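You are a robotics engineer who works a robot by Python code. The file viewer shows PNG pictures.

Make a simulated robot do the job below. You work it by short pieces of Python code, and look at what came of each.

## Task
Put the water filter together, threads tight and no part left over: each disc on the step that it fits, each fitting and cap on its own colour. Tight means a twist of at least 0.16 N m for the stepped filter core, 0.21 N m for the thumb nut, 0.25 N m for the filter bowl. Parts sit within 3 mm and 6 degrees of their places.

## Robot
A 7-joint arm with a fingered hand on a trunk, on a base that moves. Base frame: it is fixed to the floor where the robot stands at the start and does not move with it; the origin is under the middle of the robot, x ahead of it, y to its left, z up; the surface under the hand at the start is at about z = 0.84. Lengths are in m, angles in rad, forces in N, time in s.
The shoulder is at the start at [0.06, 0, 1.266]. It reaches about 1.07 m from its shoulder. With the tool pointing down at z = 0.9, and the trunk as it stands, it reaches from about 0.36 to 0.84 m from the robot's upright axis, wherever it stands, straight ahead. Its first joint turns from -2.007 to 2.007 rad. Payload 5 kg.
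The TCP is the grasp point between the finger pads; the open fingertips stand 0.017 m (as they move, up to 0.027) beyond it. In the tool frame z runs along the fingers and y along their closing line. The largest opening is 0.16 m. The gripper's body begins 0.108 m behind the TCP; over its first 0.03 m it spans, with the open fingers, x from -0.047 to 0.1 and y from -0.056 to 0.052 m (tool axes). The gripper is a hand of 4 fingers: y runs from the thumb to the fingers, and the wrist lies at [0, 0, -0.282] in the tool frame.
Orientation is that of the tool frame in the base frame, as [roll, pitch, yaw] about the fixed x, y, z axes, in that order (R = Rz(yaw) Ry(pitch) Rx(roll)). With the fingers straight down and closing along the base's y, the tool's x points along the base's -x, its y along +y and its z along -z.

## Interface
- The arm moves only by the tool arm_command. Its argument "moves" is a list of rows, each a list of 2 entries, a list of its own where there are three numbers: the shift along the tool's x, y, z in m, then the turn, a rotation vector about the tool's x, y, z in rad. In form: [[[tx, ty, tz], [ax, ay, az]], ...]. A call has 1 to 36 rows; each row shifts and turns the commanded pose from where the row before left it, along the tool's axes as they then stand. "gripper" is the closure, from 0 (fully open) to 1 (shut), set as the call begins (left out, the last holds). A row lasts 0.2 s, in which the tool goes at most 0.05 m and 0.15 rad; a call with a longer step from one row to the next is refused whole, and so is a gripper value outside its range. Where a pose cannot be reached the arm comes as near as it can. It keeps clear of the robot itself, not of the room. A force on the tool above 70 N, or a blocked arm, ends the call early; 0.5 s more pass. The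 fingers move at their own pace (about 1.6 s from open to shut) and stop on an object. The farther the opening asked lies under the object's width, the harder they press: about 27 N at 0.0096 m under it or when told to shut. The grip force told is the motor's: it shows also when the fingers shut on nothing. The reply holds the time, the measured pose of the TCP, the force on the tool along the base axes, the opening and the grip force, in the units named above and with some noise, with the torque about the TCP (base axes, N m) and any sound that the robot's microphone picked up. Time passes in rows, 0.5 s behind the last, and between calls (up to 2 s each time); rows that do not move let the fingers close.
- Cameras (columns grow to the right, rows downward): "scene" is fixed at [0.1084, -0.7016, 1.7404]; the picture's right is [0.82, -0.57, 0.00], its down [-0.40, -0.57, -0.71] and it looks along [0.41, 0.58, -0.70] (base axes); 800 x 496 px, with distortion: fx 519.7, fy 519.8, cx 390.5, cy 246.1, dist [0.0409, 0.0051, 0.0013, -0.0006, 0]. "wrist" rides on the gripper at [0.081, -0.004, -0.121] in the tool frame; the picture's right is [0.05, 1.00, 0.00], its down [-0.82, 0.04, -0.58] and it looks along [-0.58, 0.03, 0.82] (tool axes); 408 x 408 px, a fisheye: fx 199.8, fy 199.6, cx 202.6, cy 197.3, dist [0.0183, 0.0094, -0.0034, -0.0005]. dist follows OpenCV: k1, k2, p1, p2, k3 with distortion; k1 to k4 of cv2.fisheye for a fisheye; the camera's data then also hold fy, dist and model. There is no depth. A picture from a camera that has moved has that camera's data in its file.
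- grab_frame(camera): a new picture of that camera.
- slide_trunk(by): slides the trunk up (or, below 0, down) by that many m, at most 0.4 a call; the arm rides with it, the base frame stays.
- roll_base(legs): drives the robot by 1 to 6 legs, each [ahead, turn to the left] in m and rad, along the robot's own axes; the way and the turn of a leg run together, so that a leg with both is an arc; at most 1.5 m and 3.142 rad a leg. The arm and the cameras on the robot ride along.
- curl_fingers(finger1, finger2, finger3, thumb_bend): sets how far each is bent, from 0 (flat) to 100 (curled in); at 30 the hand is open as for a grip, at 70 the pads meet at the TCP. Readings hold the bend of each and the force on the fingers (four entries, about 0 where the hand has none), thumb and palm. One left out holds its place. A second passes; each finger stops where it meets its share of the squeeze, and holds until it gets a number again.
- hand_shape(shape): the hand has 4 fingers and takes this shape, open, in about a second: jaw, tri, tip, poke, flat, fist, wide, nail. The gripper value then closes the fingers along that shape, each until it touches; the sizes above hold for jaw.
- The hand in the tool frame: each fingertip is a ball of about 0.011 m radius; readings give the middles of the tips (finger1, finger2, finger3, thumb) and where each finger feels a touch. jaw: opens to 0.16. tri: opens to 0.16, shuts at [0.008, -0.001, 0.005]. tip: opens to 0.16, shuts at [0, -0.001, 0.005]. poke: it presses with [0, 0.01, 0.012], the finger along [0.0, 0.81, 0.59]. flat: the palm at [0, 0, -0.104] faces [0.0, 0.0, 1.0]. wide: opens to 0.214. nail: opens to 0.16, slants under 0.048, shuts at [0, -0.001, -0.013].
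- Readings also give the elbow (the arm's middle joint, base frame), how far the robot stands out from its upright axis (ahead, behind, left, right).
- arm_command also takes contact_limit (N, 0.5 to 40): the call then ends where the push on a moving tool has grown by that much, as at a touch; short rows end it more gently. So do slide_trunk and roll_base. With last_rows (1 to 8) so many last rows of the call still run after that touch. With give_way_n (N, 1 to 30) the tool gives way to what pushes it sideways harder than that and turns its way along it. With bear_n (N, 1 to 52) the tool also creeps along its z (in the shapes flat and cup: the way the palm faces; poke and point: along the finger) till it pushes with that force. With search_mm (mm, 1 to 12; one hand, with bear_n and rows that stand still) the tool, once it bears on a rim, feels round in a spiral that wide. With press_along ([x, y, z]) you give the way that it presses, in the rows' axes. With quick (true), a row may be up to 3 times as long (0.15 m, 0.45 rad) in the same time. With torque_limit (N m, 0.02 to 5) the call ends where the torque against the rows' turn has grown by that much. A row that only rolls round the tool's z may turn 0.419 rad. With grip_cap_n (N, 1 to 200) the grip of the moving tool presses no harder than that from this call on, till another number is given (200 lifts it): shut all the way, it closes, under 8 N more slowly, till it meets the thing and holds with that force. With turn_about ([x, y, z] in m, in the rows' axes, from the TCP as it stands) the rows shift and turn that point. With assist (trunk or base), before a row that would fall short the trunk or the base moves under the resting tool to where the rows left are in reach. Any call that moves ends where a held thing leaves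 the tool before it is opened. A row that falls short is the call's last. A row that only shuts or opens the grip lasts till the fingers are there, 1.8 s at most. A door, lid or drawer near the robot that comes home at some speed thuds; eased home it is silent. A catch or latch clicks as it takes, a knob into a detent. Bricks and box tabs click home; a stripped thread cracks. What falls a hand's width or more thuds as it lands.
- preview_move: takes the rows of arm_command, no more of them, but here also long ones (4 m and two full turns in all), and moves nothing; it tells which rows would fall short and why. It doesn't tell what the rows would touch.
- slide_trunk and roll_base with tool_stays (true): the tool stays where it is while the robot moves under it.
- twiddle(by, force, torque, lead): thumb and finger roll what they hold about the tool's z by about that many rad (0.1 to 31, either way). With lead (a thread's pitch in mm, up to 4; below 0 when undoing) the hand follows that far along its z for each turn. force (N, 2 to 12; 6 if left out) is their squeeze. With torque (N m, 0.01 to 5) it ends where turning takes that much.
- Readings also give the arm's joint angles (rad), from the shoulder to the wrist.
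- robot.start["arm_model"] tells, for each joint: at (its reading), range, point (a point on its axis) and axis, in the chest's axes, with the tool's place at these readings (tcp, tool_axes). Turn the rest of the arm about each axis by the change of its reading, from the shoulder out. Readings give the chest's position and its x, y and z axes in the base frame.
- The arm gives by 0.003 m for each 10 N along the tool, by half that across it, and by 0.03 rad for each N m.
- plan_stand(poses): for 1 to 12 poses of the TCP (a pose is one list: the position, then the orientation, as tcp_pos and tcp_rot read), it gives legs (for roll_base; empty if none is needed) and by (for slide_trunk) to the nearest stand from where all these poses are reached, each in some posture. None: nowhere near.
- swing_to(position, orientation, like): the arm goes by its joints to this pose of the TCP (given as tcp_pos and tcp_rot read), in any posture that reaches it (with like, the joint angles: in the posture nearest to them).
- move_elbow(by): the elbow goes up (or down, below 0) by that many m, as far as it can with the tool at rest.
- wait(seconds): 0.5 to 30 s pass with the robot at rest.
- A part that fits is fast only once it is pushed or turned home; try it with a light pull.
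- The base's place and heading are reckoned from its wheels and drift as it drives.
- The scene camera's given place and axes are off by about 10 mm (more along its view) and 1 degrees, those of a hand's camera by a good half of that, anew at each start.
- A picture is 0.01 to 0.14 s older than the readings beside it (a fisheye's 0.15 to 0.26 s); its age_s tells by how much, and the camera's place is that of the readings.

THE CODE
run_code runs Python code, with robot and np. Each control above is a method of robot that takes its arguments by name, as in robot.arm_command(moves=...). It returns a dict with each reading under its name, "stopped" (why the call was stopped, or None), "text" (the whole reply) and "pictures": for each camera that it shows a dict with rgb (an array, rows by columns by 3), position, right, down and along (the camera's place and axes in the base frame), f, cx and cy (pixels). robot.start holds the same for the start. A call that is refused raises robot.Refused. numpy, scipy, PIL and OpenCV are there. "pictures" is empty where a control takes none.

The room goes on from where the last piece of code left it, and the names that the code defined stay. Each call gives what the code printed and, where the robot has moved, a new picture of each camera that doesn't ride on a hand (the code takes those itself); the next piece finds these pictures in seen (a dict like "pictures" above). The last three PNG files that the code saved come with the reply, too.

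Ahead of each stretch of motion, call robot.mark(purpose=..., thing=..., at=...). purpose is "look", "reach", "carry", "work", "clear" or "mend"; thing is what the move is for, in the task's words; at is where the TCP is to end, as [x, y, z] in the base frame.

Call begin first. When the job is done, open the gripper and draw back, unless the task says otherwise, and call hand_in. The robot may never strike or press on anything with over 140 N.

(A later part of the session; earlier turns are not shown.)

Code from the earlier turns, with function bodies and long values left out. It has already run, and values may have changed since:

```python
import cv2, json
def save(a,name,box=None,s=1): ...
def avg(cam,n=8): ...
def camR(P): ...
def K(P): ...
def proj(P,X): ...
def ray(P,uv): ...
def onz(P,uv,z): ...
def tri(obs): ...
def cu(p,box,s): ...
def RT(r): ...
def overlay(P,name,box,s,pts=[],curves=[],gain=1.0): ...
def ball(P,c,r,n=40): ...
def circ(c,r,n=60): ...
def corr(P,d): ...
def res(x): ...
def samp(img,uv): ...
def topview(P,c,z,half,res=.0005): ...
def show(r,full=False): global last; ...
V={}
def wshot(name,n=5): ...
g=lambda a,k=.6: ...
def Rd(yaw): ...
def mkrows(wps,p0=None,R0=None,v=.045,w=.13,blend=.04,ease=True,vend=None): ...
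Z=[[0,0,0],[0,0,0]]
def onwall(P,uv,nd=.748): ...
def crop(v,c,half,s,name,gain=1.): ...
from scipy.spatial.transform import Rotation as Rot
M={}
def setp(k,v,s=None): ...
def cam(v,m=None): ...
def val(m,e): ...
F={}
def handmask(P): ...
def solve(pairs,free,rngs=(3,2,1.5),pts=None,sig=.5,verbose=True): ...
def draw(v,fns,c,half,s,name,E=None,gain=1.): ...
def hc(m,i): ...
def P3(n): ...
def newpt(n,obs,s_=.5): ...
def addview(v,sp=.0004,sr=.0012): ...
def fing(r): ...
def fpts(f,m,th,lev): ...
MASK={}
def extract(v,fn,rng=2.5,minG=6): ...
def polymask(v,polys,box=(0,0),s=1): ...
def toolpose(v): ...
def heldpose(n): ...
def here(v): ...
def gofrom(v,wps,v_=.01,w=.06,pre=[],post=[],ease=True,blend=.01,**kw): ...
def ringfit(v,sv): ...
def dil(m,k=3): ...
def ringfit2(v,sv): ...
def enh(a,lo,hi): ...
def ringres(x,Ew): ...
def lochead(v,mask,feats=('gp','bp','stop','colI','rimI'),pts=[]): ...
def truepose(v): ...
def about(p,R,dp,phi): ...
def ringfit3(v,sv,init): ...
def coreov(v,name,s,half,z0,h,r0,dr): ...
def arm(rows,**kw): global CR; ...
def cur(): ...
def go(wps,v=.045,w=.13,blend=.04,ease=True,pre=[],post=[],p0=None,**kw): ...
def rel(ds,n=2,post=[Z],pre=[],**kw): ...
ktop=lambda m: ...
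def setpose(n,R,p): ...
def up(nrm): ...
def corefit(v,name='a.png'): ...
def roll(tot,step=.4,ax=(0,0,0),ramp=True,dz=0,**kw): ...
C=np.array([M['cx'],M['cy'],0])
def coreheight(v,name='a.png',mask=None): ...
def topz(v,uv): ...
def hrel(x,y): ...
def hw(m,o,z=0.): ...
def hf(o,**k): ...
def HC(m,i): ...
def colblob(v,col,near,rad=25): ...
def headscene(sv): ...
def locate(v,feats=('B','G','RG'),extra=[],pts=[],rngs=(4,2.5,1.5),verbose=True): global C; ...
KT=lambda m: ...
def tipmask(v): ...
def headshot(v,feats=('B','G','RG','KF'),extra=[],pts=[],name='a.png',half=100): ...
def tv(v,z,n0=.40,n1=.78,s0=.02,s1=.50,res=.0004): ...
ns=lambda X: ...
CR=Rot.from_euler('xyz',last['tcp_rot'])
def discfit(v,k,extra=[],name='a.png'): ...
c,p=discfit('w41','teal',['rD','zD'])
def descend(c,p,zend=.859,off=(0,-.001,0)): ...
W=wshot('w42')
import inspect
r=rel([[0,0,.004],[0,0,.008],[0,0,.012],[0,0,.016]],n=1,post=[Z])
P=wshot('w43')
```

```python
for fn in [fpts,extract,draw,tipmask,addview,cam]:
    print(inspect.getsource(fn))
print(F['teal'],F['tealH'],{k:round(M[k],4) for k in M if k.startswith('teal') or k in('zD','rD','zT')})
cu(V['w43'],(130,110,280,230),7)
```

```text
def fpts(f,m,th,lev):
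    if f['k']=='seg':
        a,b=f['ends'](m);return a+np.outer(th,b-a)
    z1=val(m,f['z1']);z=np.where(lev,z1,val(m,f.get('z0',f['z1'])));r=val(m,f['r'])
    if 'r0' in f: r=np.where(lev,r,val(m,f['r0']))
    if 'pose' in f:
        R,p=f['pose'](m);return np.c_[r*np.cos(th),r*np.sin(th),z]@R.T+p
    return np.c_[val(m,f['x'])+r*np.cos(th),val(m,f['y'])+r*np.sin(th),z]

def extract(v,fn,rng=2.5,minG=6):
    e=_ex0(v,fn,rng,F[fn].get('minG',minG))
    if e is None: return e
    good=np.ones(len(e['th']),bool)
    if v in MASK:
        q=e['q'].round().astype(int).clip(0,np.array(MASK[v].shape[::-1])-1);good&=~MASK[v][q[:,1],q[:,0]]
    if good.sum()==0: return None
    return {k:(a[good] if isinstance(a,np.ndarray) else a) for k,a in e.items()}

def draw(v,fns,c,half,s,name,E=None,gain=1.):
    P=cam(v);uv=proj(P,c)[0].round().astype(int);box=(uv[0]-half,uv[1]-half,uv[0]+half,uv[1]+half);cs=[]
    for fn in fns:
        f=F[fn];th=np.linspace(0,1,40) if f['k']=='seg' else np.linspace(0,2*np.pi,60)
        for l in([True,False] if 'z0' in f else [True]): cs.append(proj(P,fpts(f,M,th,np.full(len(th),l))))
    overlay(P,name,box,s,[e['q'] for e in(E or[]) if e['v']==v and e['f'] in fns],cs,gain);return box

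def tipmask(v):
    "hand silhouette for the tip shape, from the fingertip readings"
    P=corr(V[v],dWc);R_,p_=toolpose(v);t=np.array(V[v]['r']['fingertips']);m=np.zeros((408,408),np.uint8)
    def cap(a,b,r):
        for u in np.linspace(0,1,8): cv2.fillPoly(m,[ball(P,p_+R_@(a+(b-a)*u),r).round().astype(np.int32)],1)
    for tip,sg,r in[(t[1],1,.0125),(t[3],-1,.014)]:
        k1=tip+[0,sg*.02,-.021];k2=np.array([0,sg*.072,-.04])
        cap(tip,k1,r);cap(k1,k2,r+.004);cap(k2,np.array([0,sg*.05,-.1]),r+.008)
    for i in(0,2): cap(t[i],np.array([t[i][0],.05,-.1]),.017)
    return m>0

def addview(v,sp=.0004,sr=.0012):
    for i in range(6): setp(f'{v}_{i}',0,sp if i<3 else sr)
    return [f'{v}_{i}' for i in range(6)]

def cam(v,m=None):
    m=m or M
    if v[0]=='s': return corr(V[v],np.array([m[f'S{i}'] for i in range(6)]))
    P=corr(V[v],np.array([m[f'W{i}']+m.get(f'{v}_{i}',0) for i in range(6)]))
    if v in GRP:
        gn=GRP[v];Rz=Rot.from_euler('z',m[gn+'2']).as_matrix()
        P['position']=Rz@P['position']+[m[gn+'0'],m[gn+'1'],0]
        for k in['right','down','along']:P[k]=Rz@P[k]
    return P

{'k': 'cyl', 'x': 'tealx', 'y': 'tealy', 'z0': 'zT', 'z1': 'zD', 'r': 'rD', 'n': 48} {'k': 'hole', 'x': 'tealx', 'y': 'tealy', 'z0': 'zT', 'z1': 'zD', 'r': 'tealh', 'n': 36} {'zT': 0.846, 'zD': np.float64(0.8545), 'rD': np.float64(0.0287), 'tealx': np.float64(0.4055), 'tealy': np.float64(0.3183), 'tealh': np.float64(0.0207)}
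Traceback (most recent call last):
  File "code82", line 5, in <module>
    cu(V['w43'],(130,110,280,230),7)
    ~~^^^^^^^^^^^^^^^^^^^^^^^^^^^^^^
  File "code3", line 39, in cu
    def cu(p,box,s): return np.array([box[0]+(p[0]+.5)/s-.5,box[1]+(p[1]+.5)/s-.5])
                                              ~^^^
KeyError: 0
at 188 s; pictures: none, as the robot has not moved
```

```python
def heldfit(v,k,c0=None,name='a.png',rngs=(5,3,2,1.5),free=None,show_=True,R0=np.eye(3)):
    MASK[v]=tipmask(v);addview(v);p,R=here(v)
    n='h'+k
    setpose(n,R0,p+R.apply([0,.002,.013]) if c0 is None else c0)   # origin: centre of top face
    F[n]=dict(k='cyl',pose=heldpose(n),z0=-.0085,z1=0.,r='rD',n=48)
    F[n+'H']=dict(k='hole',pose=heldpose(n),z0=-.0085,z1=0.,r=k+'h',n=36)
    E=solve([(v,n),(v,n+'H')],free or [n+a for a in 'xyzab'],rngs=rngs,pts=[],verbose=show_)
    Rh,c=heldpose(n)(M)
    if show_: draw(v,[n,n+'H'],c,55,8,name,E,1.3)
    print(k,'top centre in tool',R.inv().apply(c-p),'normal in tool',R.inv().apply(Rh[:,2]),'tilt deg',round(np.degrees(np.arccos(Rh[2,2])),1))
    return c,Rh[:,2],p
c,nrm,p=heldfit('w43','teal')
```

```text
htealx=0.4063(0.2) htealy=0.3242(0.1) htealz=0.8940(0.5) hteala=-0.1416(11.7) htealb=-0.0299(10.8)
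rms px 
pts []
teal top centre in tool [-0.0012  0.0062  0.0122] normal in tool [ 0.0406  0.1335 -0.9902] tilt deg 8.3
at 188 s; pictures: a.png
```

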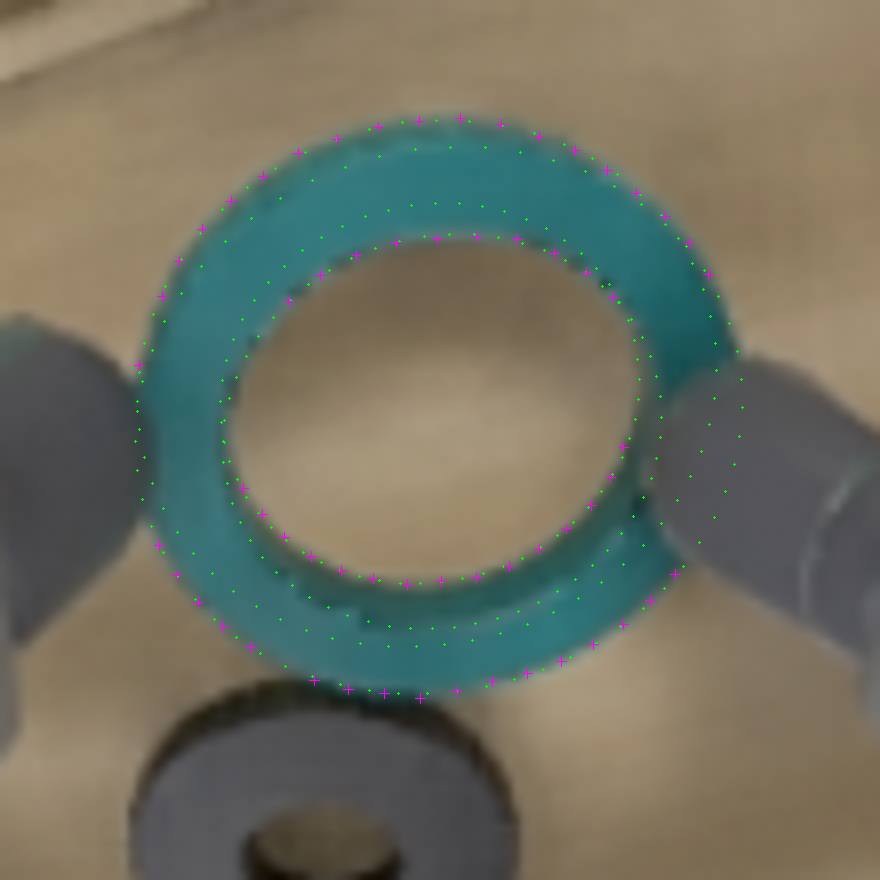

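```python
def lev(nrm):
    a=np.cross(nrm,[0,0,1]);s=np.linalg.norm(a);return Rot.from_rotvec(a/max(s,1e-12)*np.arcsin(min(s,1)))
p0=cur()[0]
r=go([(p0+[.004,-.004,0],lev(nrm)*CR)],w=.05,post=[Z,Z],gripper=.80,grip_cap_n=2);fing(r);print(r['touch'])
wshot('w44');c,nrm,p=heldfit('w44','teal',c0=here('w44')[0]+here('w44')[1].apply([-.001,.006,.0125]))
```

```text
t 189.2 pos [0.4086, 0.3146, 0.9058] rot [3.005, -0.042, 3.059] F [0.2, -0.4, 0.1] M [0.0, 0.0, -0.02] op 0.0426 gf 2.1  
   > mean force: [-0.03, 0.17, 0.15]
   > touch: [-, [-0.0061, 0.0343, 0.0179], -, [-0.0002, -0.0228, 0.0088]]
   > stops so far: 1
  tips [[0.0299, 0.1159, -0.0077], [0.0, 0.0347, 0.0057], [-0.0302, 0.115, -0.0067], [-0.0003, -0.0322, 0.0043]] ff [0.0, 1.7, 0.0, 0.0, 1.6, 0.1] bend [10.0, 58.0, 11.0, 61.0]
[None, [-0.0061, 0.0343, 0.0179], None, [-0.0002, -0.0228, 0.0088]]
htealx=0.4099(0.2) htealy=0.3196(0.1) htealz=0.8925(0.5) hteala=0.0070(11.6) htealb=0.0002(10.4)
rms px 
pts []
teal top centre in tool [-0.0012  0.0058  0.0123] normal in tool [ 0.0409  0.1295 -0.9907] tilt deg 0.4
at 189 s; pictures: scene, a.png
```

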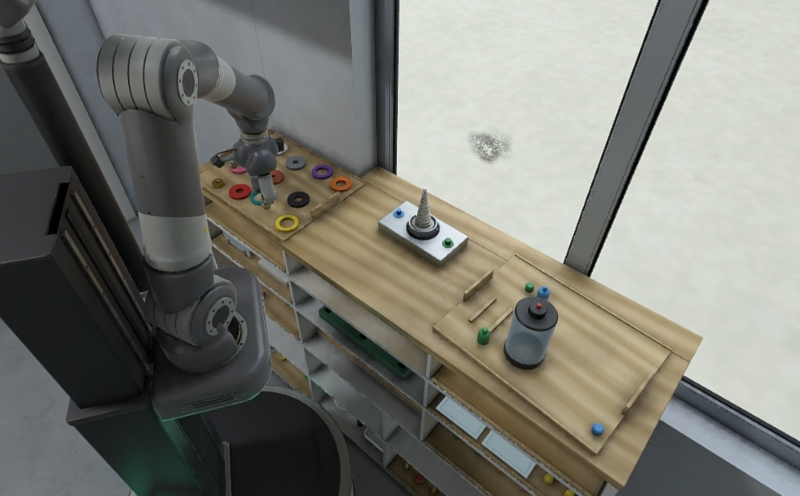

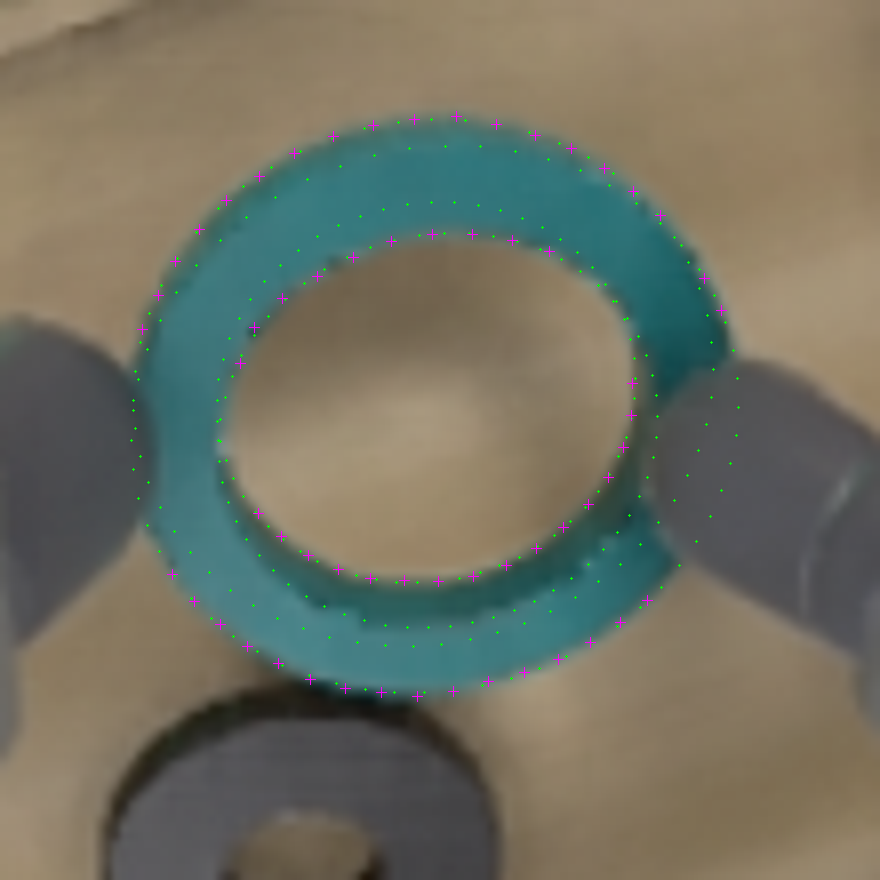

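```python
off=c-p  # disc top centre minus TCP (world)
print(off)
def tcp_for(cxy,zb,off): return np.array([cxy[0],cxy[1],zb+.0085])-off
p0=cur()[0]
hi=tcp_for(C,1.012,off);lo=tcp_for(C,.945,off)
wps=[(np.array([.52,.13,.935]),None),(hi+[-.075,.03,.004],None),(hi+[0,0,.006],None)]
rows=mkrows(wps,p0,CR,v=.04,blend=.05)
print(len(rows),robot.preview_move(moves=rows)['text'][:300])
robot.mark(purpose='carry',thing='teal disc',at=tcp_for(C,.887,off).round(4).tolist())
r=go(wps+[(lo,None)],v=.035,blend=.022,post=[Z]);fing(r);print(r['touch'])
P=wshot('w45');save(cv2.resize(np.clip(P['rgb'],0,255).astype(np.uint8),None,fx=2.5,fy=2.5,interpolation=cv2.INTER_CUBIC),'a.png')
```

```text
[ 0.0013  0.0073 -0.0114]
13 every row is in reach
fingertips at the last pose, as now bent (base frame): [[0.669, 0.122, 1.062], [0.691, 0.042, 1.036], [0.729, 0.116, 1.059], [0.685, -0.025, 1.029]]
t 193.2 pos [0.6898, 0.0059, 0.9646] rot [3.005, -0.042, 3.059] F [0.2, 0.1, 0.4] M [0.0, 0.0, 0.02] op 0.0424 gf 2.1  
   > touch: [-, [-0.0016, 0.0341, 0.0178], -, [-0.0004, -0.0221, 0.0091]]
   > stops so far: 1
  tips [[0.0307, 0.1152, -0.0073], [0.0, 0.0347, 0.0057], [-0.0302, 0.115, -0.0067], [-0.0003, -0.0322, 0.0043]] ff [0.2, 1.7, 0.0, 0.1, 1.5, 0.0] bend [10.0, 58.0, 11.0, 61.0]
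[None, [-0.0016, 0.0341, 0.0178], None, [-0.0004, -0.0221, 0.0091]]
at 193 s; pictures: scene, a.png
```

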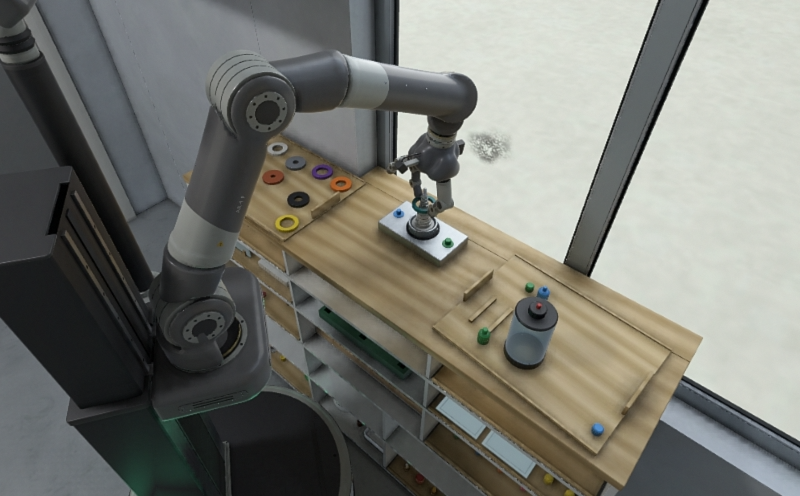

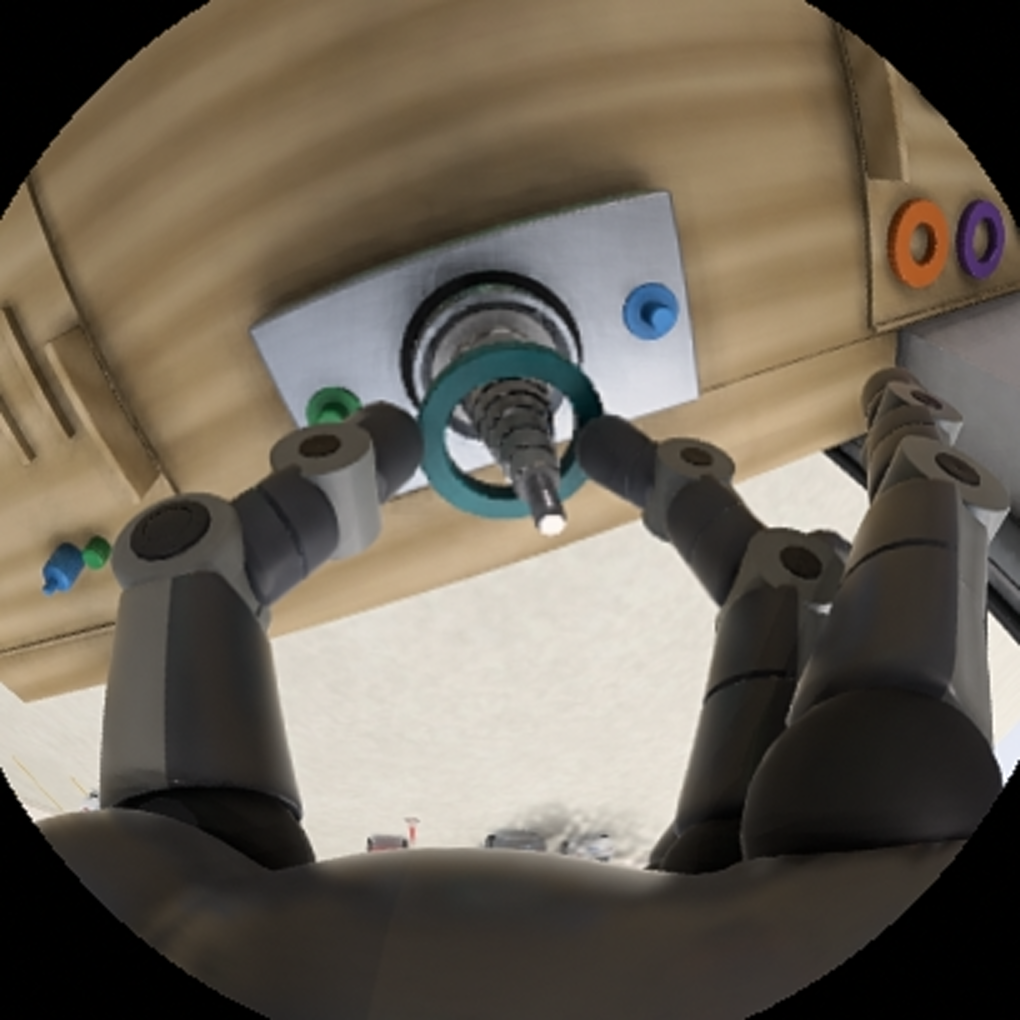

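```python
for k in ['B','G','RG','KF','K0','K1','K5','K9','RIM','HE0']:
    print(k,{a:(b if not callable(b) else round(float(b(M)),4) if a in('x','y','z0','z1','r','r0') else 'fn') for a,b in F[k].items()})
print([k for k in F])
print(KT(M),{k:round(float(M[k]),4) for k in M if k[0] in 'K'})
```

```text
B {'x': 0.6733, 'y': 0.0917, 'k': 'circ', 'z1': np.float64(0.867924346290199), 'r': np.float64(0.01414172104329922), 'n': 28}
G {'x': 0.7102, 'y': -0.0599, 'k': 'circ', 'z1': np.float64(0.867924346290199), 'r': np.float64(0.01414172104329922), 'n': 28}
RG {'x': 0.6929, 'y': 0.0164, 'k': 'cyl', 'z0': np.float64(0.8673819961913987), 'z1': np.float64(0.8708819961913986), 'r': np.float64(0.041557601644084785), 'side': 'notfar', 'n': 48}
KF {'x': 0.6918, 'y': 0.0159, 'k': 'circ', 'z1': 0.8859, 'r': np.float64(0.026966953952615218), 'n': 48}
K0 {'x': 0.6918, 'y': 0.0159, 'k': 'dark', 'z1': 0.887, 'r': np.float64(0.020390824319540826), 'side': 'near', 'w': 10, 'n': 40, 'minG': 3}
K1 {'x': 0.6918, 'y': 0.0159, 'k': 'dark', 'z1': 0.896, 'r': np.float64(0.018900974314379856), 'side': 'near', 'w': 10, 'n': 40, 'minG': 3}
K5 {'x': 0.6918, 'y': 0.0159, 'k': 'dark', 'z1': 0.932, 'r': np.float64(0.012941574293735977), 'side': 'near', 'w': 10, 'n': 40, 'minG': 3}
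K9 {'x': 0.6918, 'y': 0.0159, 'k': 'dark', 'z1': 0.968, 'r': np.float64(0.0069821742730920965), 'side': 'near', 'w': 10, 'n': 40, 'minG': 3}
RIM {'x': 0.6918, 'y': 0.0159, 'k': 'bright', 'z1': np.float64(0.8898868703115503), 'r': np.float64(0.033196942203209796), 'w': 18}
HE0 {'k': 'seg', 'ends': 'fn'}
['white', 'whiteH', 'grey', 'greyH', 'purple', 'purpleH', 'orange', 'orangeH', 'pink', 'pinkH', 'brown', 'brownH', 'black', 'blackH', 'red', 'redH', 'teal', 'tealH', 'yellow', 'yellowH', 'he0', 'he1', 'he2', 'he3', 'rim', 'colO', 'colI', 'bp', 'gp', 'ring', 'btop', 'bbase', 'knob', 'corf', 'r1o', 'r1i', 'r2o', 'r2i', 'hro', 'hri', 'bp2', 'stop', 'rimI', 'cstop', 'st0', 'st1', 'st2', 'st3', 'st4', 'st5', 'st6', 'st7', 'st8', 'st9', 'corfT', 'kfl', 'kflT', 'kst0', 'kst1', 'kst2', 'kst3', 'kst4', 'kst5', 'kst6', 'kst7', 'kst8', 'kst9', 'rgO', 'B', 'G', 'RG', 'RIM', 'HE0', 'HE1', 'HE2', 'HE3', 'K0', 'K1', 'K2', 'K3', 'K4', 'K5', 'K6', 'K7', 'K8', 'K9', 'KF', 'colI2', 'tealHn', 'hteal', 'htealH']
[0.6918 0.0159 0.9941] {'Kz': 0.8695}
at 193 s; pictures: none, as the robot has not moved
```

```python
def discmask(P,R,c,rh,grow=2):
    m=np.zeros((408,408),np.uint8);th=np.linspace(0,2*np.pi,60)
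    ring=lambda r,z:proj(P,np.c_[r*np.cos(th),r*np.sin(th),np.full(60,z)]@R.T+c).round().astype(np.int32)
    cv2.fillPoly(m,[cv2.convexHull(np.r_[ring(M['rD'],0),ring(M['rD'],-.0085)])],1)
    a=np.zeros_like(m);b=np.zeros_like(m);cv2.fillPoly(a,[ring(rh,0)],1);cv2.fillPoly(b,[ring(rh,-.0085)],1)
    m[(a&b)>0]=0
    return cv2.dilate(m,np.ones((2*grow+1,2*grow+1),np.uint8))>0
def coremask(P,z0,grow=2):
    th=np.linspace(0,2*np.pi,30);m=np.zeros((408,408),np.uint8);pts=[]
    for z in np.arange(z0,.9945,.003):
        k=int((z-.887)//.009);r=.0204-.0015*k if z<.977 else .004
        cv2.fillPoly(m,[proj(P,np.c_[C[0]+r*np.cos(th),C[1]+r*np.sin(th),np.full(30,z)]).round().astype(np.int32)],1)
    return cv2.dilate(m,np.ones((2*grow+1,2*grow+1),np.uint8))>0
HELD={}
def align(v,k,feats=('B','G','RG','HE0','HE1','HE2','HE3'),name='a.png',pts=[],around=True,s=5,half=95):
    "disc and head in one picture; returns the world shift that centres the disc, its bottom z, its normal"
    global C
    n='h'+k;p,R=here(v);addview(v);tm=tipmask(v)
    ct,nt=HELD[k];c0=p+R.apply(ct);n0=R.apply(nt)
    Rh=np.stack([n0,n0,n0],1);setpose(n,Rh,c0)
    F[n]=dict(k='cyl',pose=heldpose(n),z0=-.0085,z1=0.,r='rD',n=48)
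    F[n+'H']=dict(k='hole',pose=heldpose(n),z0=-.0085,z1=0.,r=k+'h',n=36)
    MASK[v]=tm|(coremask(cam(v),c0[2],4) if around else False)
    Ed=solve([(v,n),(v,n+'H')],[n+a for a in 'xyzab'],rngs=(3,2,1.5),pts=[],verbose=False)
    Rh,c=heldpose(n)(M);HELD[k]=(R.inv().apply(c-p),R.inv().apply(Rh[:,2]))
    P0=cam(v);Rc_=camR(P0);cc=Rc_.T@(c-P0['position']);nc=Rc_.T@Rh[:,2]
    MASK[v]=tm|discmask(P0,Rh,c,M[k+'h'])|coremask(P0,.90,3)
    Eh=locate(v,feats,[],pts,verbose=False)
    P=cam(v);c=P['position']+camR(P)@cc;nr=camR(P)@nc;b=c-.0085*nr
    d=C-b;d[2]=0
    print(k,'in tool',HELD[k][0].round(4),HELD[k][1].round(3),'| C',C[:2].round(4),'Ha',round(M['Ha'],3),'bottom z',round(b[2],4),'shift mm',(d[:2]*1e3).round(2),'normal',nr[:2].round(3))
    th=np.linspace(0,2*np.pi,50);cs=[]
    for j in range(10):
        r_=.0204-.0015*j;cs.append(proj(P,np.c_[C[0]+r_*np.cos(th),C[1]+r_*np.sin(th),np.full(50,.896+.009*j)]))
    cs=[a for j,a in enumerate(cs) if .896+.009*j>b[2]-.012 and j%2==1]
    cs.append(proj(P,np.c_[C[0]+.0036*np.cos(th),C[1]+.0036*np.sin(th),np.full(50,.9941)]))
    overlay(P,name,(200-half,165-half,200+half,165+half),s,[e['q'] for e in Ed+Eh],cs,1.3)
    return d,b[2],nr
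p44,R44=here('w44');HELD['teal']=(np.array([-0.0012,0.0058,0.0123]),np.array([0.0409,0.1295,-0.9907]))
d,zb,nr=align('w45','teal')
```

```text
teal in tool [-0.0014  0.0058  0.012 ] [ 0.023  0.132 -0.991] | C [0.6918 0.0154] Ha 0.24 bottom z 0.9468 shift mm [2.41 3.  ] normal [ 0.019 -0.007]
at 193 s; pictures: a.png
```

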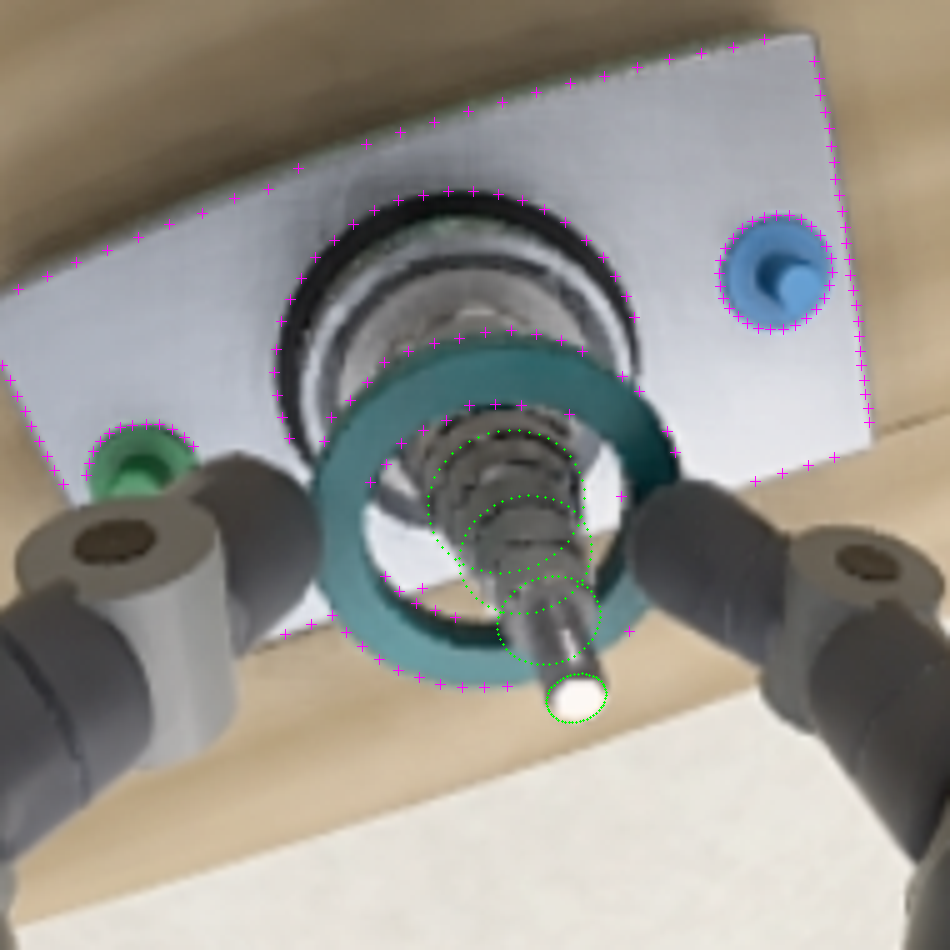

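```python
dz=.9015-zb
r=rel([d*.5+[0,0,dz*.2],d*.5+[0,0,dz*.3],[0,0,dz*.3],[0,0,dz*.15],[0,0,dz*.05]],n=1,post=[Z]);fing(r)
wshot('w46');d,zb,nr=align('w46','teal',feats=('B','G','RG','HE0','HE1','HE2','HE3'),half=120,s=4)
```

```text
t 194.5 pos [0.6918, 0.0088, 0.9197] rot [3.005, -0.042, 3.057] F [0.3, 0.4, 0.9] M [0.01, 0.01, 0.01] op 0.0424 gf 2.2  
   > touch: [-, [-0.0017, 0.034, 0.0182], -, [0.0, -0.022, 0.0085]]
   > stops so far: 1
  tips [[0.0307, 0.1152, -0.0073], [0.0, 0.0347, 0.0057], [-0.0302, 0.115, -0.0067], [-0.0003, -0.0322, 0.0043]] ff [0.0, 1.9, 0.1, 0.0, 1.5, 0.0] bend [10.0, 58.0, 11.0, 61.0]
teal in tool [-0.0012  0.0062  0.0121] [ 0.002  0.186 -0.983] | C [0.6919 0.0162] Ha 0.244 bottom z 0.9004 shift mm [-0.19 -0.31] normal [0.044 0.045]
at 195 s; pictures: scene, a.png
```

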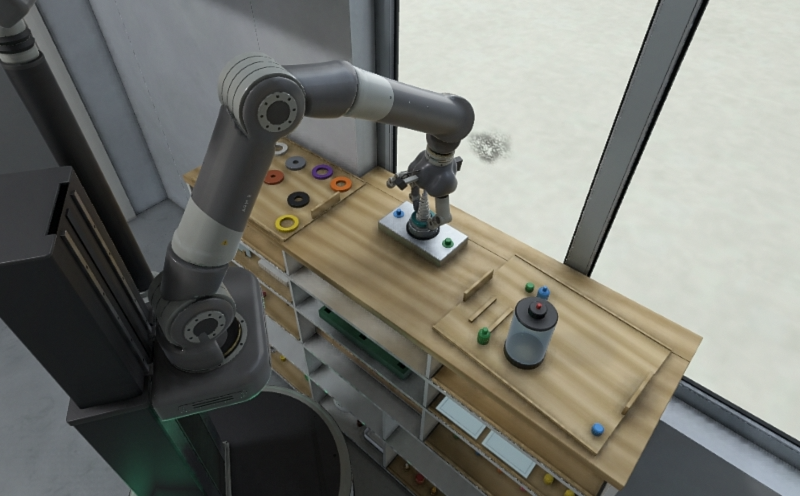

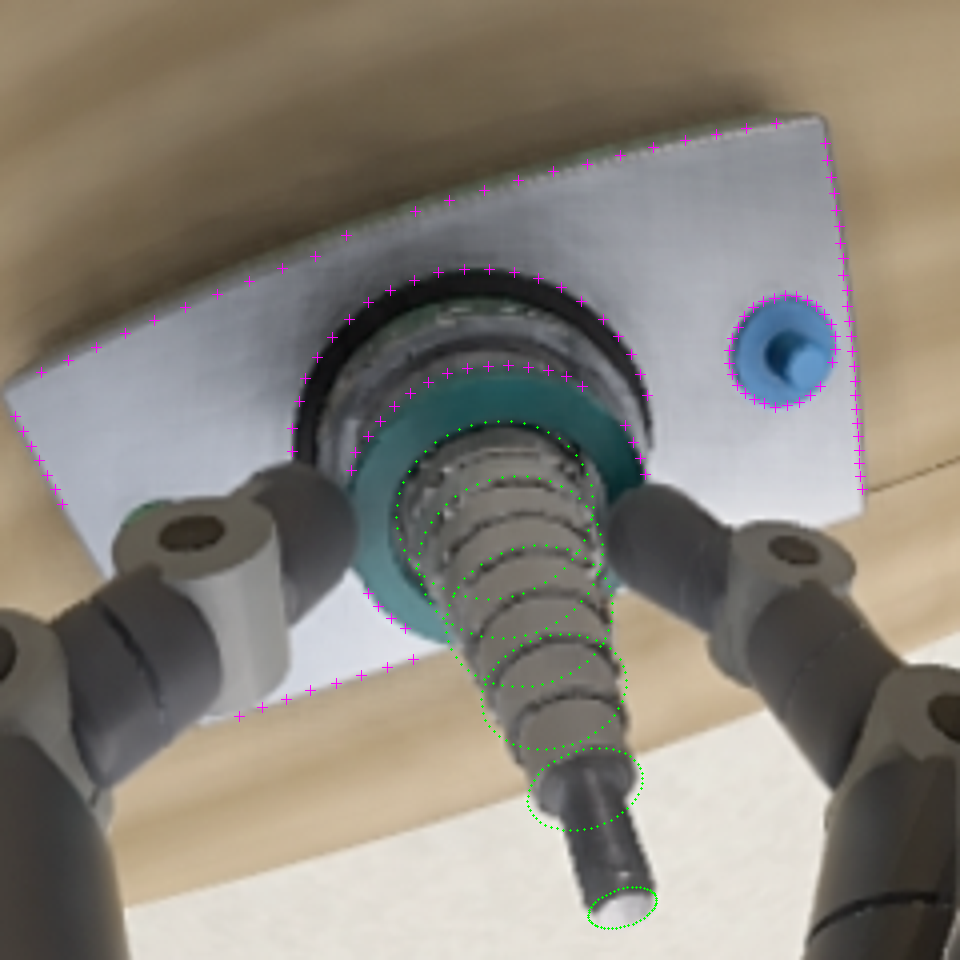

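```python
HELD['teal']=(np.array([-0.0014,0.0058,0.012]),np.array([0.023,0.132,-0.991]))
r=rel([[-.0002,0,-.002]]+[[0,0,-.002]]*6,n=1,post=[],contact_limit=2.0);fing(r);print(r['touch'])
wshot('w47');d,zb,nr=align('w47','teal',half=120,s=4)
```

```text
t 196.3 pos [0.6915, 0.0102, 0.91] rot [3.007, -0.042, 3.059] F [-1.0, -0.2, 1.0] M [-0.05, 0.0, -0.01] op 0.0424 gf 2.1 STOP: stopped in row 7: the force on the tool changed by as much as was asked; the commanded pose now lies on the row's line, as far along as the tool got
   > touch: [-, [-0.0007, 0.0319, 0.0176], -, [-0.0001, -0.0245, 0.0118]]
   > stops so far: 1
   > stopped in row 7: the force on the tool changed by as much as was asked; the commanded pose now lies on the row's line, as far along as the tool got
  tips [[0.0307, 0.1152, -0.0073], [0.0002, 0.0334, 0.0059], [-0.0302, 0.115, -0.0067], [-0.0003, -0.0322, 0.0043]] ff [0.0, 1.8, 0.0, 0.1, 2.9, 0.0] bend [10.0, 58.0, 11.0, 61.0]
[None, [-0.0007, 0.0319, 0.0176], None, [-0.0001, -0.0245, 0.0118]]
teal in tool [0.0003 0.0061 0.0084] [-0.032  0.097 -0.995] | C [0.691  0.0163] Ha 0.245 bottom z 0.8935 shift mm [ 1.6  -0.76] normal [ 0.07  -0.043]
at 196 s; pictures: scene, a.png
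```

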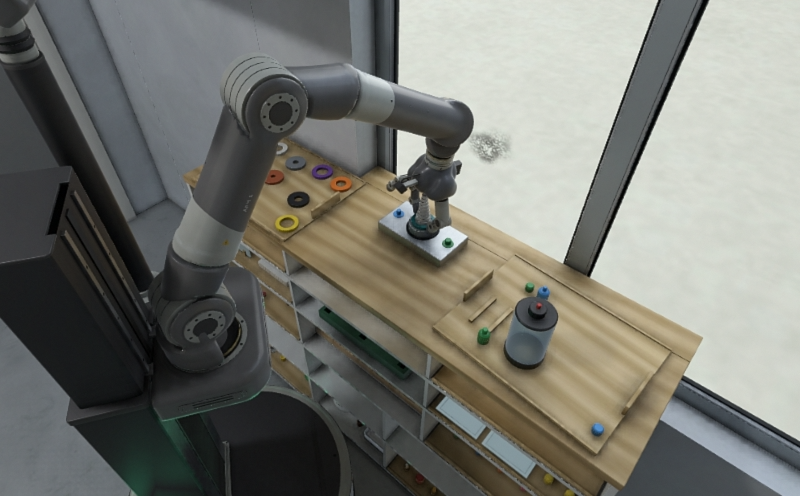

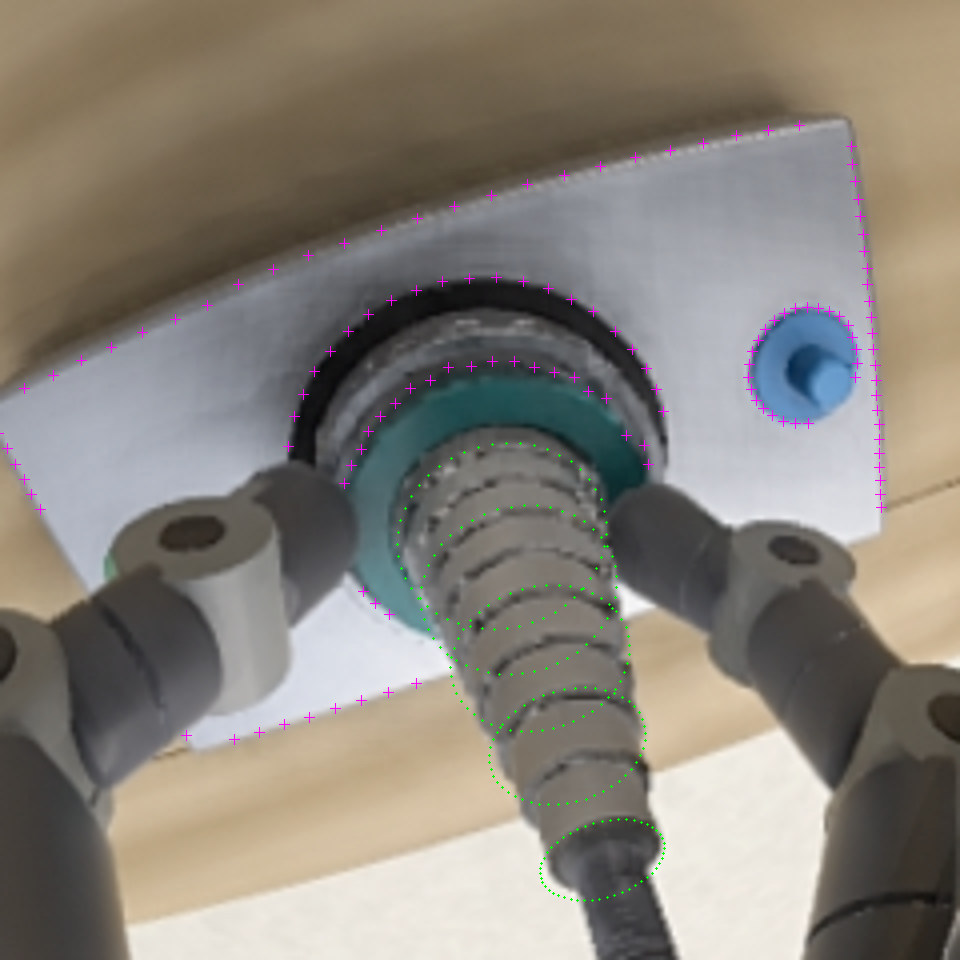

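```python
robot.mark(purpose='clear',thing='teal disc',at=[0.6915,0.0102,0.925])
r=arm([Z,Z]+[[(CR.inv().apply([0,0,.006])).round(6).tolist(),[0,0,0]]]*2+[Z],gripper=.60,grip_cap_n=6);fing(r);print(r['touch'])
P=wshot('w48');addview('w48');MASK['w48']=tipmask('w48')|coremask(cam('w48'),.90,3)
E=locate('w48',('B','G','RG','HE0','HE1','HE2','HE3'))
th=np.linspace(0,2*np.pi,60);Pc=cam('w48')
cs=[proj(Pc,np.c_[C[0]+.0287*np.cos(th),C[1]+.0287*np.sin(th),np.full(60,z)]) for z in(.8955,)]
overlay(Pc,'a.png',(130,95,270,235),7,[],cs,1.5)
```

```text
t 198.3 pos [0.6905, 0.0092, 0.922] rot [3.004, -0.039, 3.057] F [0.1, -0.3, -0.6] M [0.01, 0.01, 0.0] op 0.064 gf 0.1  
   > stops so far: 1
  tips [[0.0303, 0.1237, -0.0156], [0.0004, 0.0434, 0.0055], [-0.0305, 0.1237, -0.013], [-0.0009, -0.0443, 0.0046]] ff [0.1, 0.0, 0.0, 0.0, 0.1, 0.0] bend [1.0, 54.0, 2.0, 54.0]
Traceback (most recent call last):
  File "code90", line 3, in <module>
    r=arm([Z,Z]+[[(CR.inv().apply([0,0,.006])).round(6).tolist(),[0,0,0]]]*2+[Z],gripper=.60,grip_cap_n=6);fing(r);print(r['touch'])
                                                                                                                         ~^^^^^^^^^
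KeyError: 'touch'
at 198 s; pictures: scene
```

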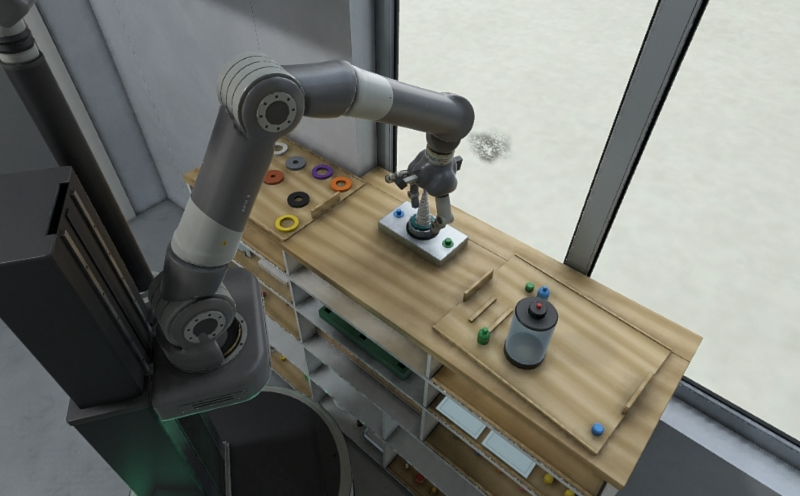

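```python
def fing(r):
    print('  tips',r['fingertips'][1],r['fingertips'][3],'spare z',r['fingertips'][0][2],'ff',r['finger forces'],'touch',r.get('touch'))
ORDER=['teal','yellow','purple','white','orange','pink','black','red','grey','brown']
def seatcheck(v,k,name='a.png',feats=('B','G','RG','HE0','HE1','HE2','HE3'),shot=True,z=None):
    j=ORDER.index(k);zt=.8955+.009*j if z is None else z
    if shot: wshot(v)
    addview(v);tm=tipmask(v)
    MASK[v]=tm|coremask(cam(v),.90,3)|np.any([discmask(cam(v),np.eye(3),C+[0,0,.8955+.009*i],.001) for i in range(j+1)],0)
    E=locate(v,feats,verbose=False)
    n='s'+k;setp(n+'x',C[0],.0004);setp(n+'y',C[1],.0004);setp(n+'z',zt);setp(n+'a',0.);setp(n+'b',0.)
    F[n]=dict(k='circ',pose=heldpose(n),z1=0.,r='rD',n=60,side='far',minG=4)
    F[n+'N']=dict(k='circ',pose=heldpose(n),z1=-.0085,r='rD',n=60,side='near',minG=4)
    MASK[v]=tm|coremask(cam(v),zt,2)
    Ed=solve([(v,n),(v,n+'N')],[n+a for a in 'xyzab'],rngs=(4,2.5,1.5),pts=[],verbose=False)
    print(k,'C',C[:2].round(4),'Ha',round(M['Ha'],3),'top z',round(M[n+'z'],4),'want',round(.8955+.009*j,4),'tilt deg',np.degrees([M[n+'a'],M[n+'b']]).round(1))
    th=np.linspace(0,2*np.pi,70);P=cam(v)
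    cs=[proj(P,np.c_[C[0]+.0287*np.cos(th),C[1]+.0287*np.sin(th),np.full(70,zz)]) for zz in(.8955+.009*j,.887+.009*j)]
    u=proj(P,C+[0,0,zt])[0].round().astype(int)
    overlay(P,name,(u[0]-62,u[1]-62,u[0]+62,u[1]+62),7,[e['q'] for e in Ed],cs,1.4)
seatcheck('w48','teal')
P=V['w48'];save(cv2.resize(np.clip(P['rgb'][90:215,138:263]*1.5,0,255).astype(np.uint8),None,fx=7,fy=7,interpolation=cv2.INTER_CUBIC),'b.png')
```

```text
teal C [0.6916 0.0159] Ha 0.241 top z 0.8991 want 0.8955 tilt deg [-0.3  3.9]
at 198 s; pictures: a.png, b.png
```

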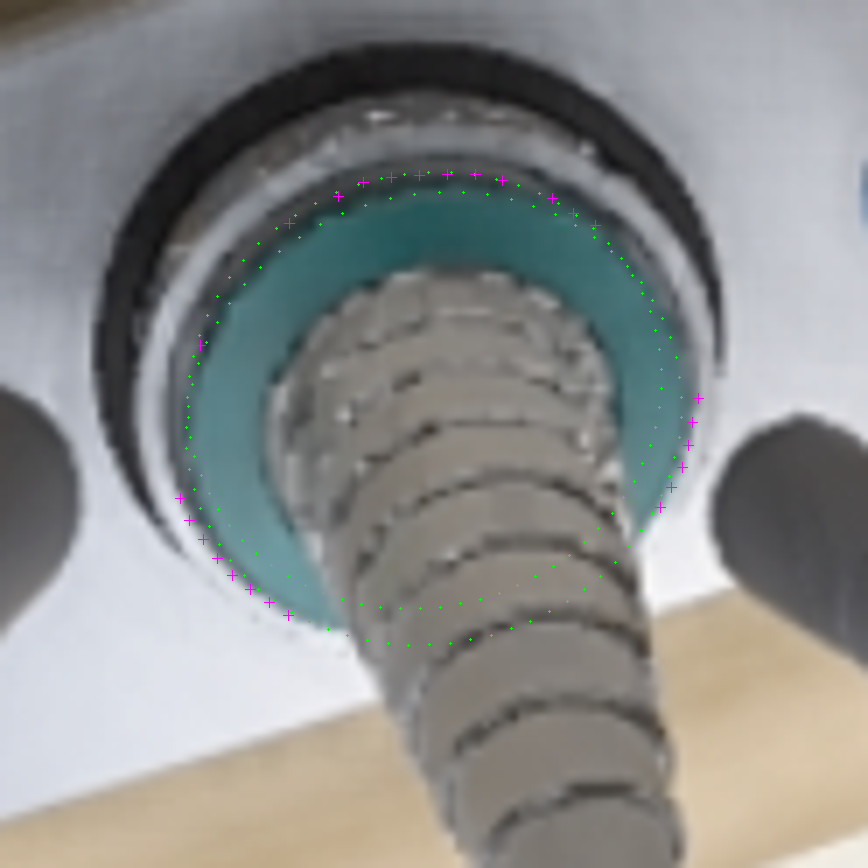

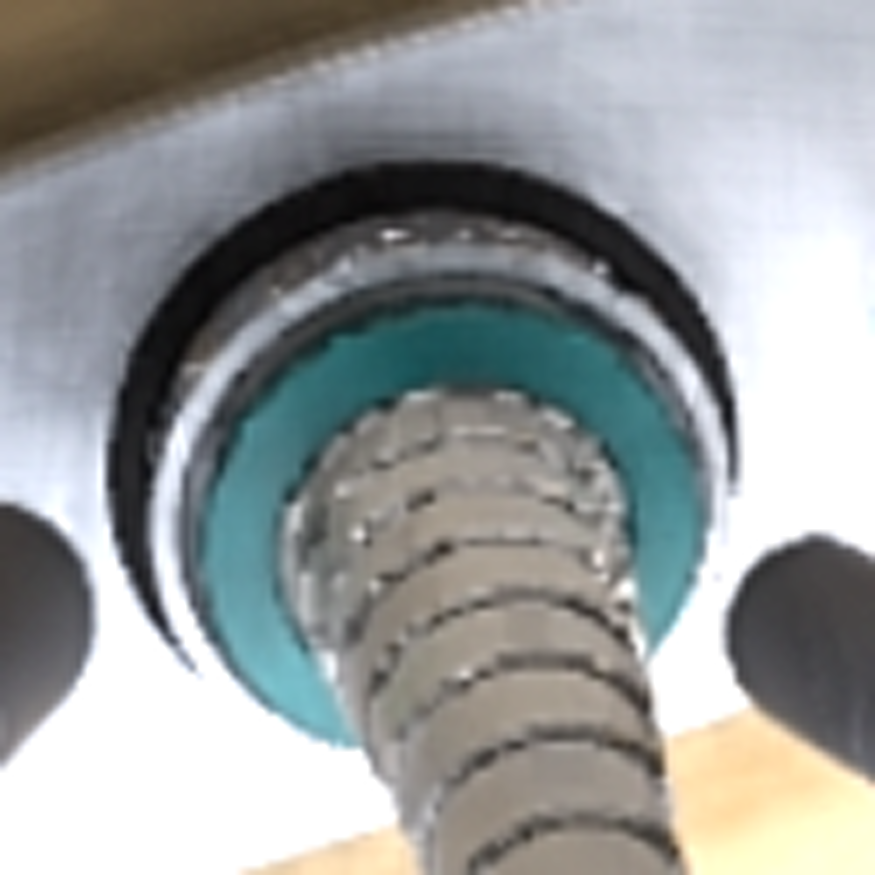

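```python
def chview(v,w,gain=1.):
    "copy of a view whose picture is one colour contrast"
    n=v+'c';P=dict(V[v]);P.pop('f32',None);a=P['rgb'].astype(np.float32)
    ch=(a@np.array(w,np.float32))/(a.sum(2)/3+25)*120*gain
    P['rgb']=np.repeat(np.clip(ch+60,0,255)[...,None],3,2);V[n]=P
    for i in range(6): M[f'{n}_{i}']=M[f'{v}_{i}']
    return n
v=chview('w48',[-1,.5,.5]);n='steal';MASK[v]=tipmask('w48')|coremask(cam('w48'),.905,1)
F[n]=dict(k='circ',pose=heldpose(n),z1=0.,r='rD',n=72,minG=4,side='far')
F[n+'N']=dict(k='circ',pose=heldpose(n),z1=0.,r='rD',n=72,minG=4,side='near')
setp(n+'z',.8955);M[n+'a']=M[n+'b']=0.
Ed=solve([(v,n),(v,n+'N')],[n+a for a in 'xyzab'],rngs=(3,2,1.5),pts=[])
draw(v,[n],C+[0,0,.8955],62,7,'a.png',Ed,1.3)
sv=avg('scene',6);V['s41']=sv
save(cv2.resize(np.clip(sv['rgb'][190:260,390:460]*1.3,0,255).astype(np.uint8),None,fx=12,fy=12,interpolation=cv2.INTER_CUBIC),'b.png')
```

```text
stealx=0.6908(0.2) stealy=0.0161(0.1) stealz=0.8961(0.5) steala=0.0059(15.4) stealb=-0.0653(21.0)
rms px 
pts []
at 198 s; pictures: a.png, b.png
```

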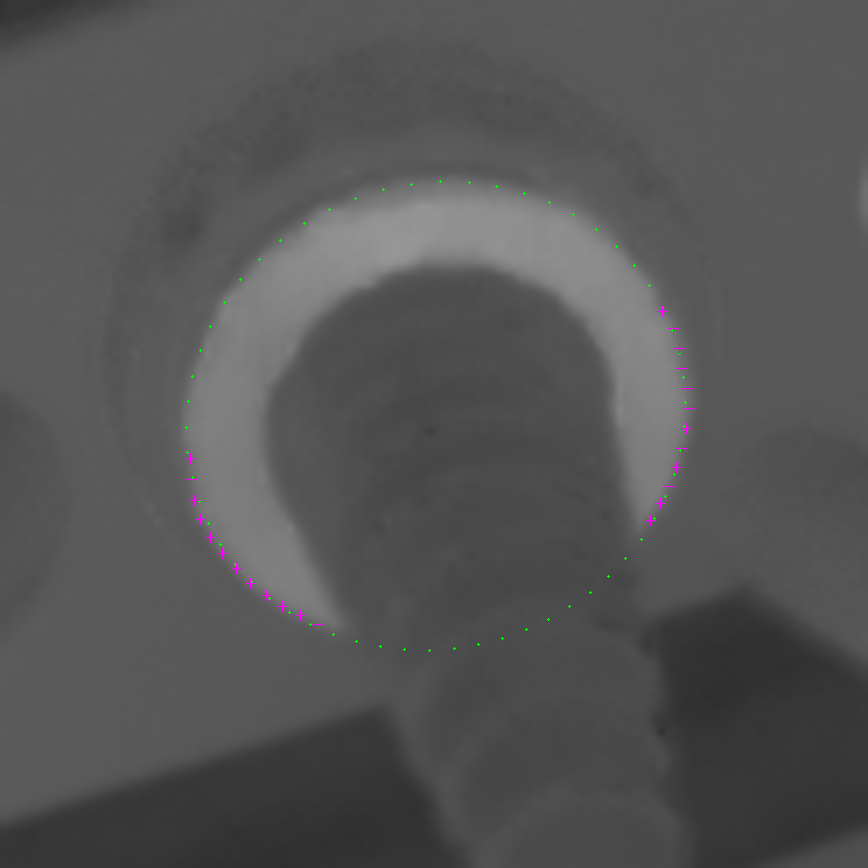

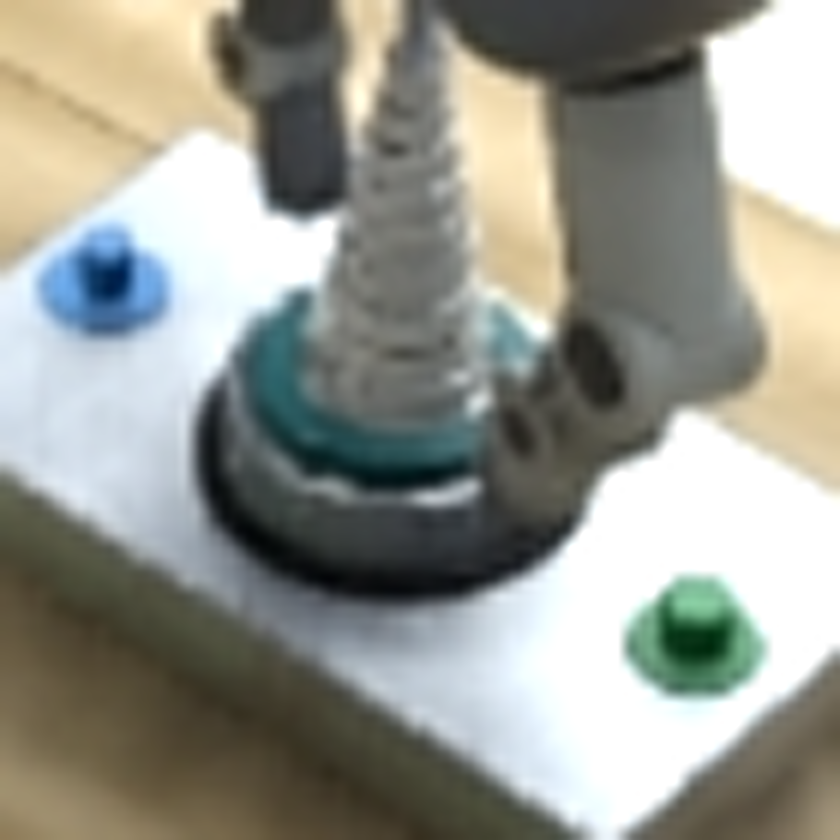

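```python
def Rg(yaw,tx=.105,ty=0.):
    "fingers down, finger side raised by tx, wrist leaned toward the camera side by ty"
    R=Rd(yaw);return R*Rot.from_rotvec([0,-ty,0])*Rot.from_rotvec([-tx,0,0])
for R_ in(CR,Rg(-.085,.135),Rg(0,0,.2)): print(R_.as_euler('xyz').round(3),'y axis',R_.apply([0,1,0]).round(3),'z axis',R_.apply([0,0,1]).round(3))
T0=np.array([-.001,.005,.0121])
def dpos(k): return np.array([M[k+'x'],M[k+'y'],M['zD']])
def lyingfit(v,k,name='a.png',hole=True):
    "disc lying level; depth from its size"
    MASK[v]=tipmask(v);addview(v);p,R=here(v);n='l'+k
    setpose(n,np.eye(3),dpos(k))
    F[n]=dict(k='cyl',pose=heldpose(n),z0=-.0085,z1=0.,r='rD',n=60)
    F[n+'H']=dict(k='hole',pose=heldpose(n),z0=-.0085,z1=0.,r=k+'h',n=36)
    solve([(v,n)],[n+'x',n+'y'],rngs=(7,4,2.5),pts=[],verbose=False)
    E=solve([(v,n),(v,n+'H')],[n+'x',n+'y',n+'z',k+'h'],rngs=(3,2,1.5),pts=[])
    c=heldpose(n)(M)[1];draw(v,[n,n+'H'],c,55,8,name,E,1.3)
    print(k,'hole mm',round(2e3*M[k+'h'],1),'top centre in tool',R.inv().apply(c-p).round(4),'tcp',p.round(4));return c,p
```

```text
[ 3.004 -0.041  3.06 ] y axis [0.086 0.987 0.137] z axis [-0.029  0.14  -0.99 ]
[3.007 0.    3.057] y axis [0.084 0.987 0.135] z axis [ 0.011  0.134 -0.991]
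[3.142 0.2   3.142] y axis [0. 1. 0.] z axis [ 0.199  0.    -0.98 ]
at 198 s; pictures: none, as the robot has not moved
```

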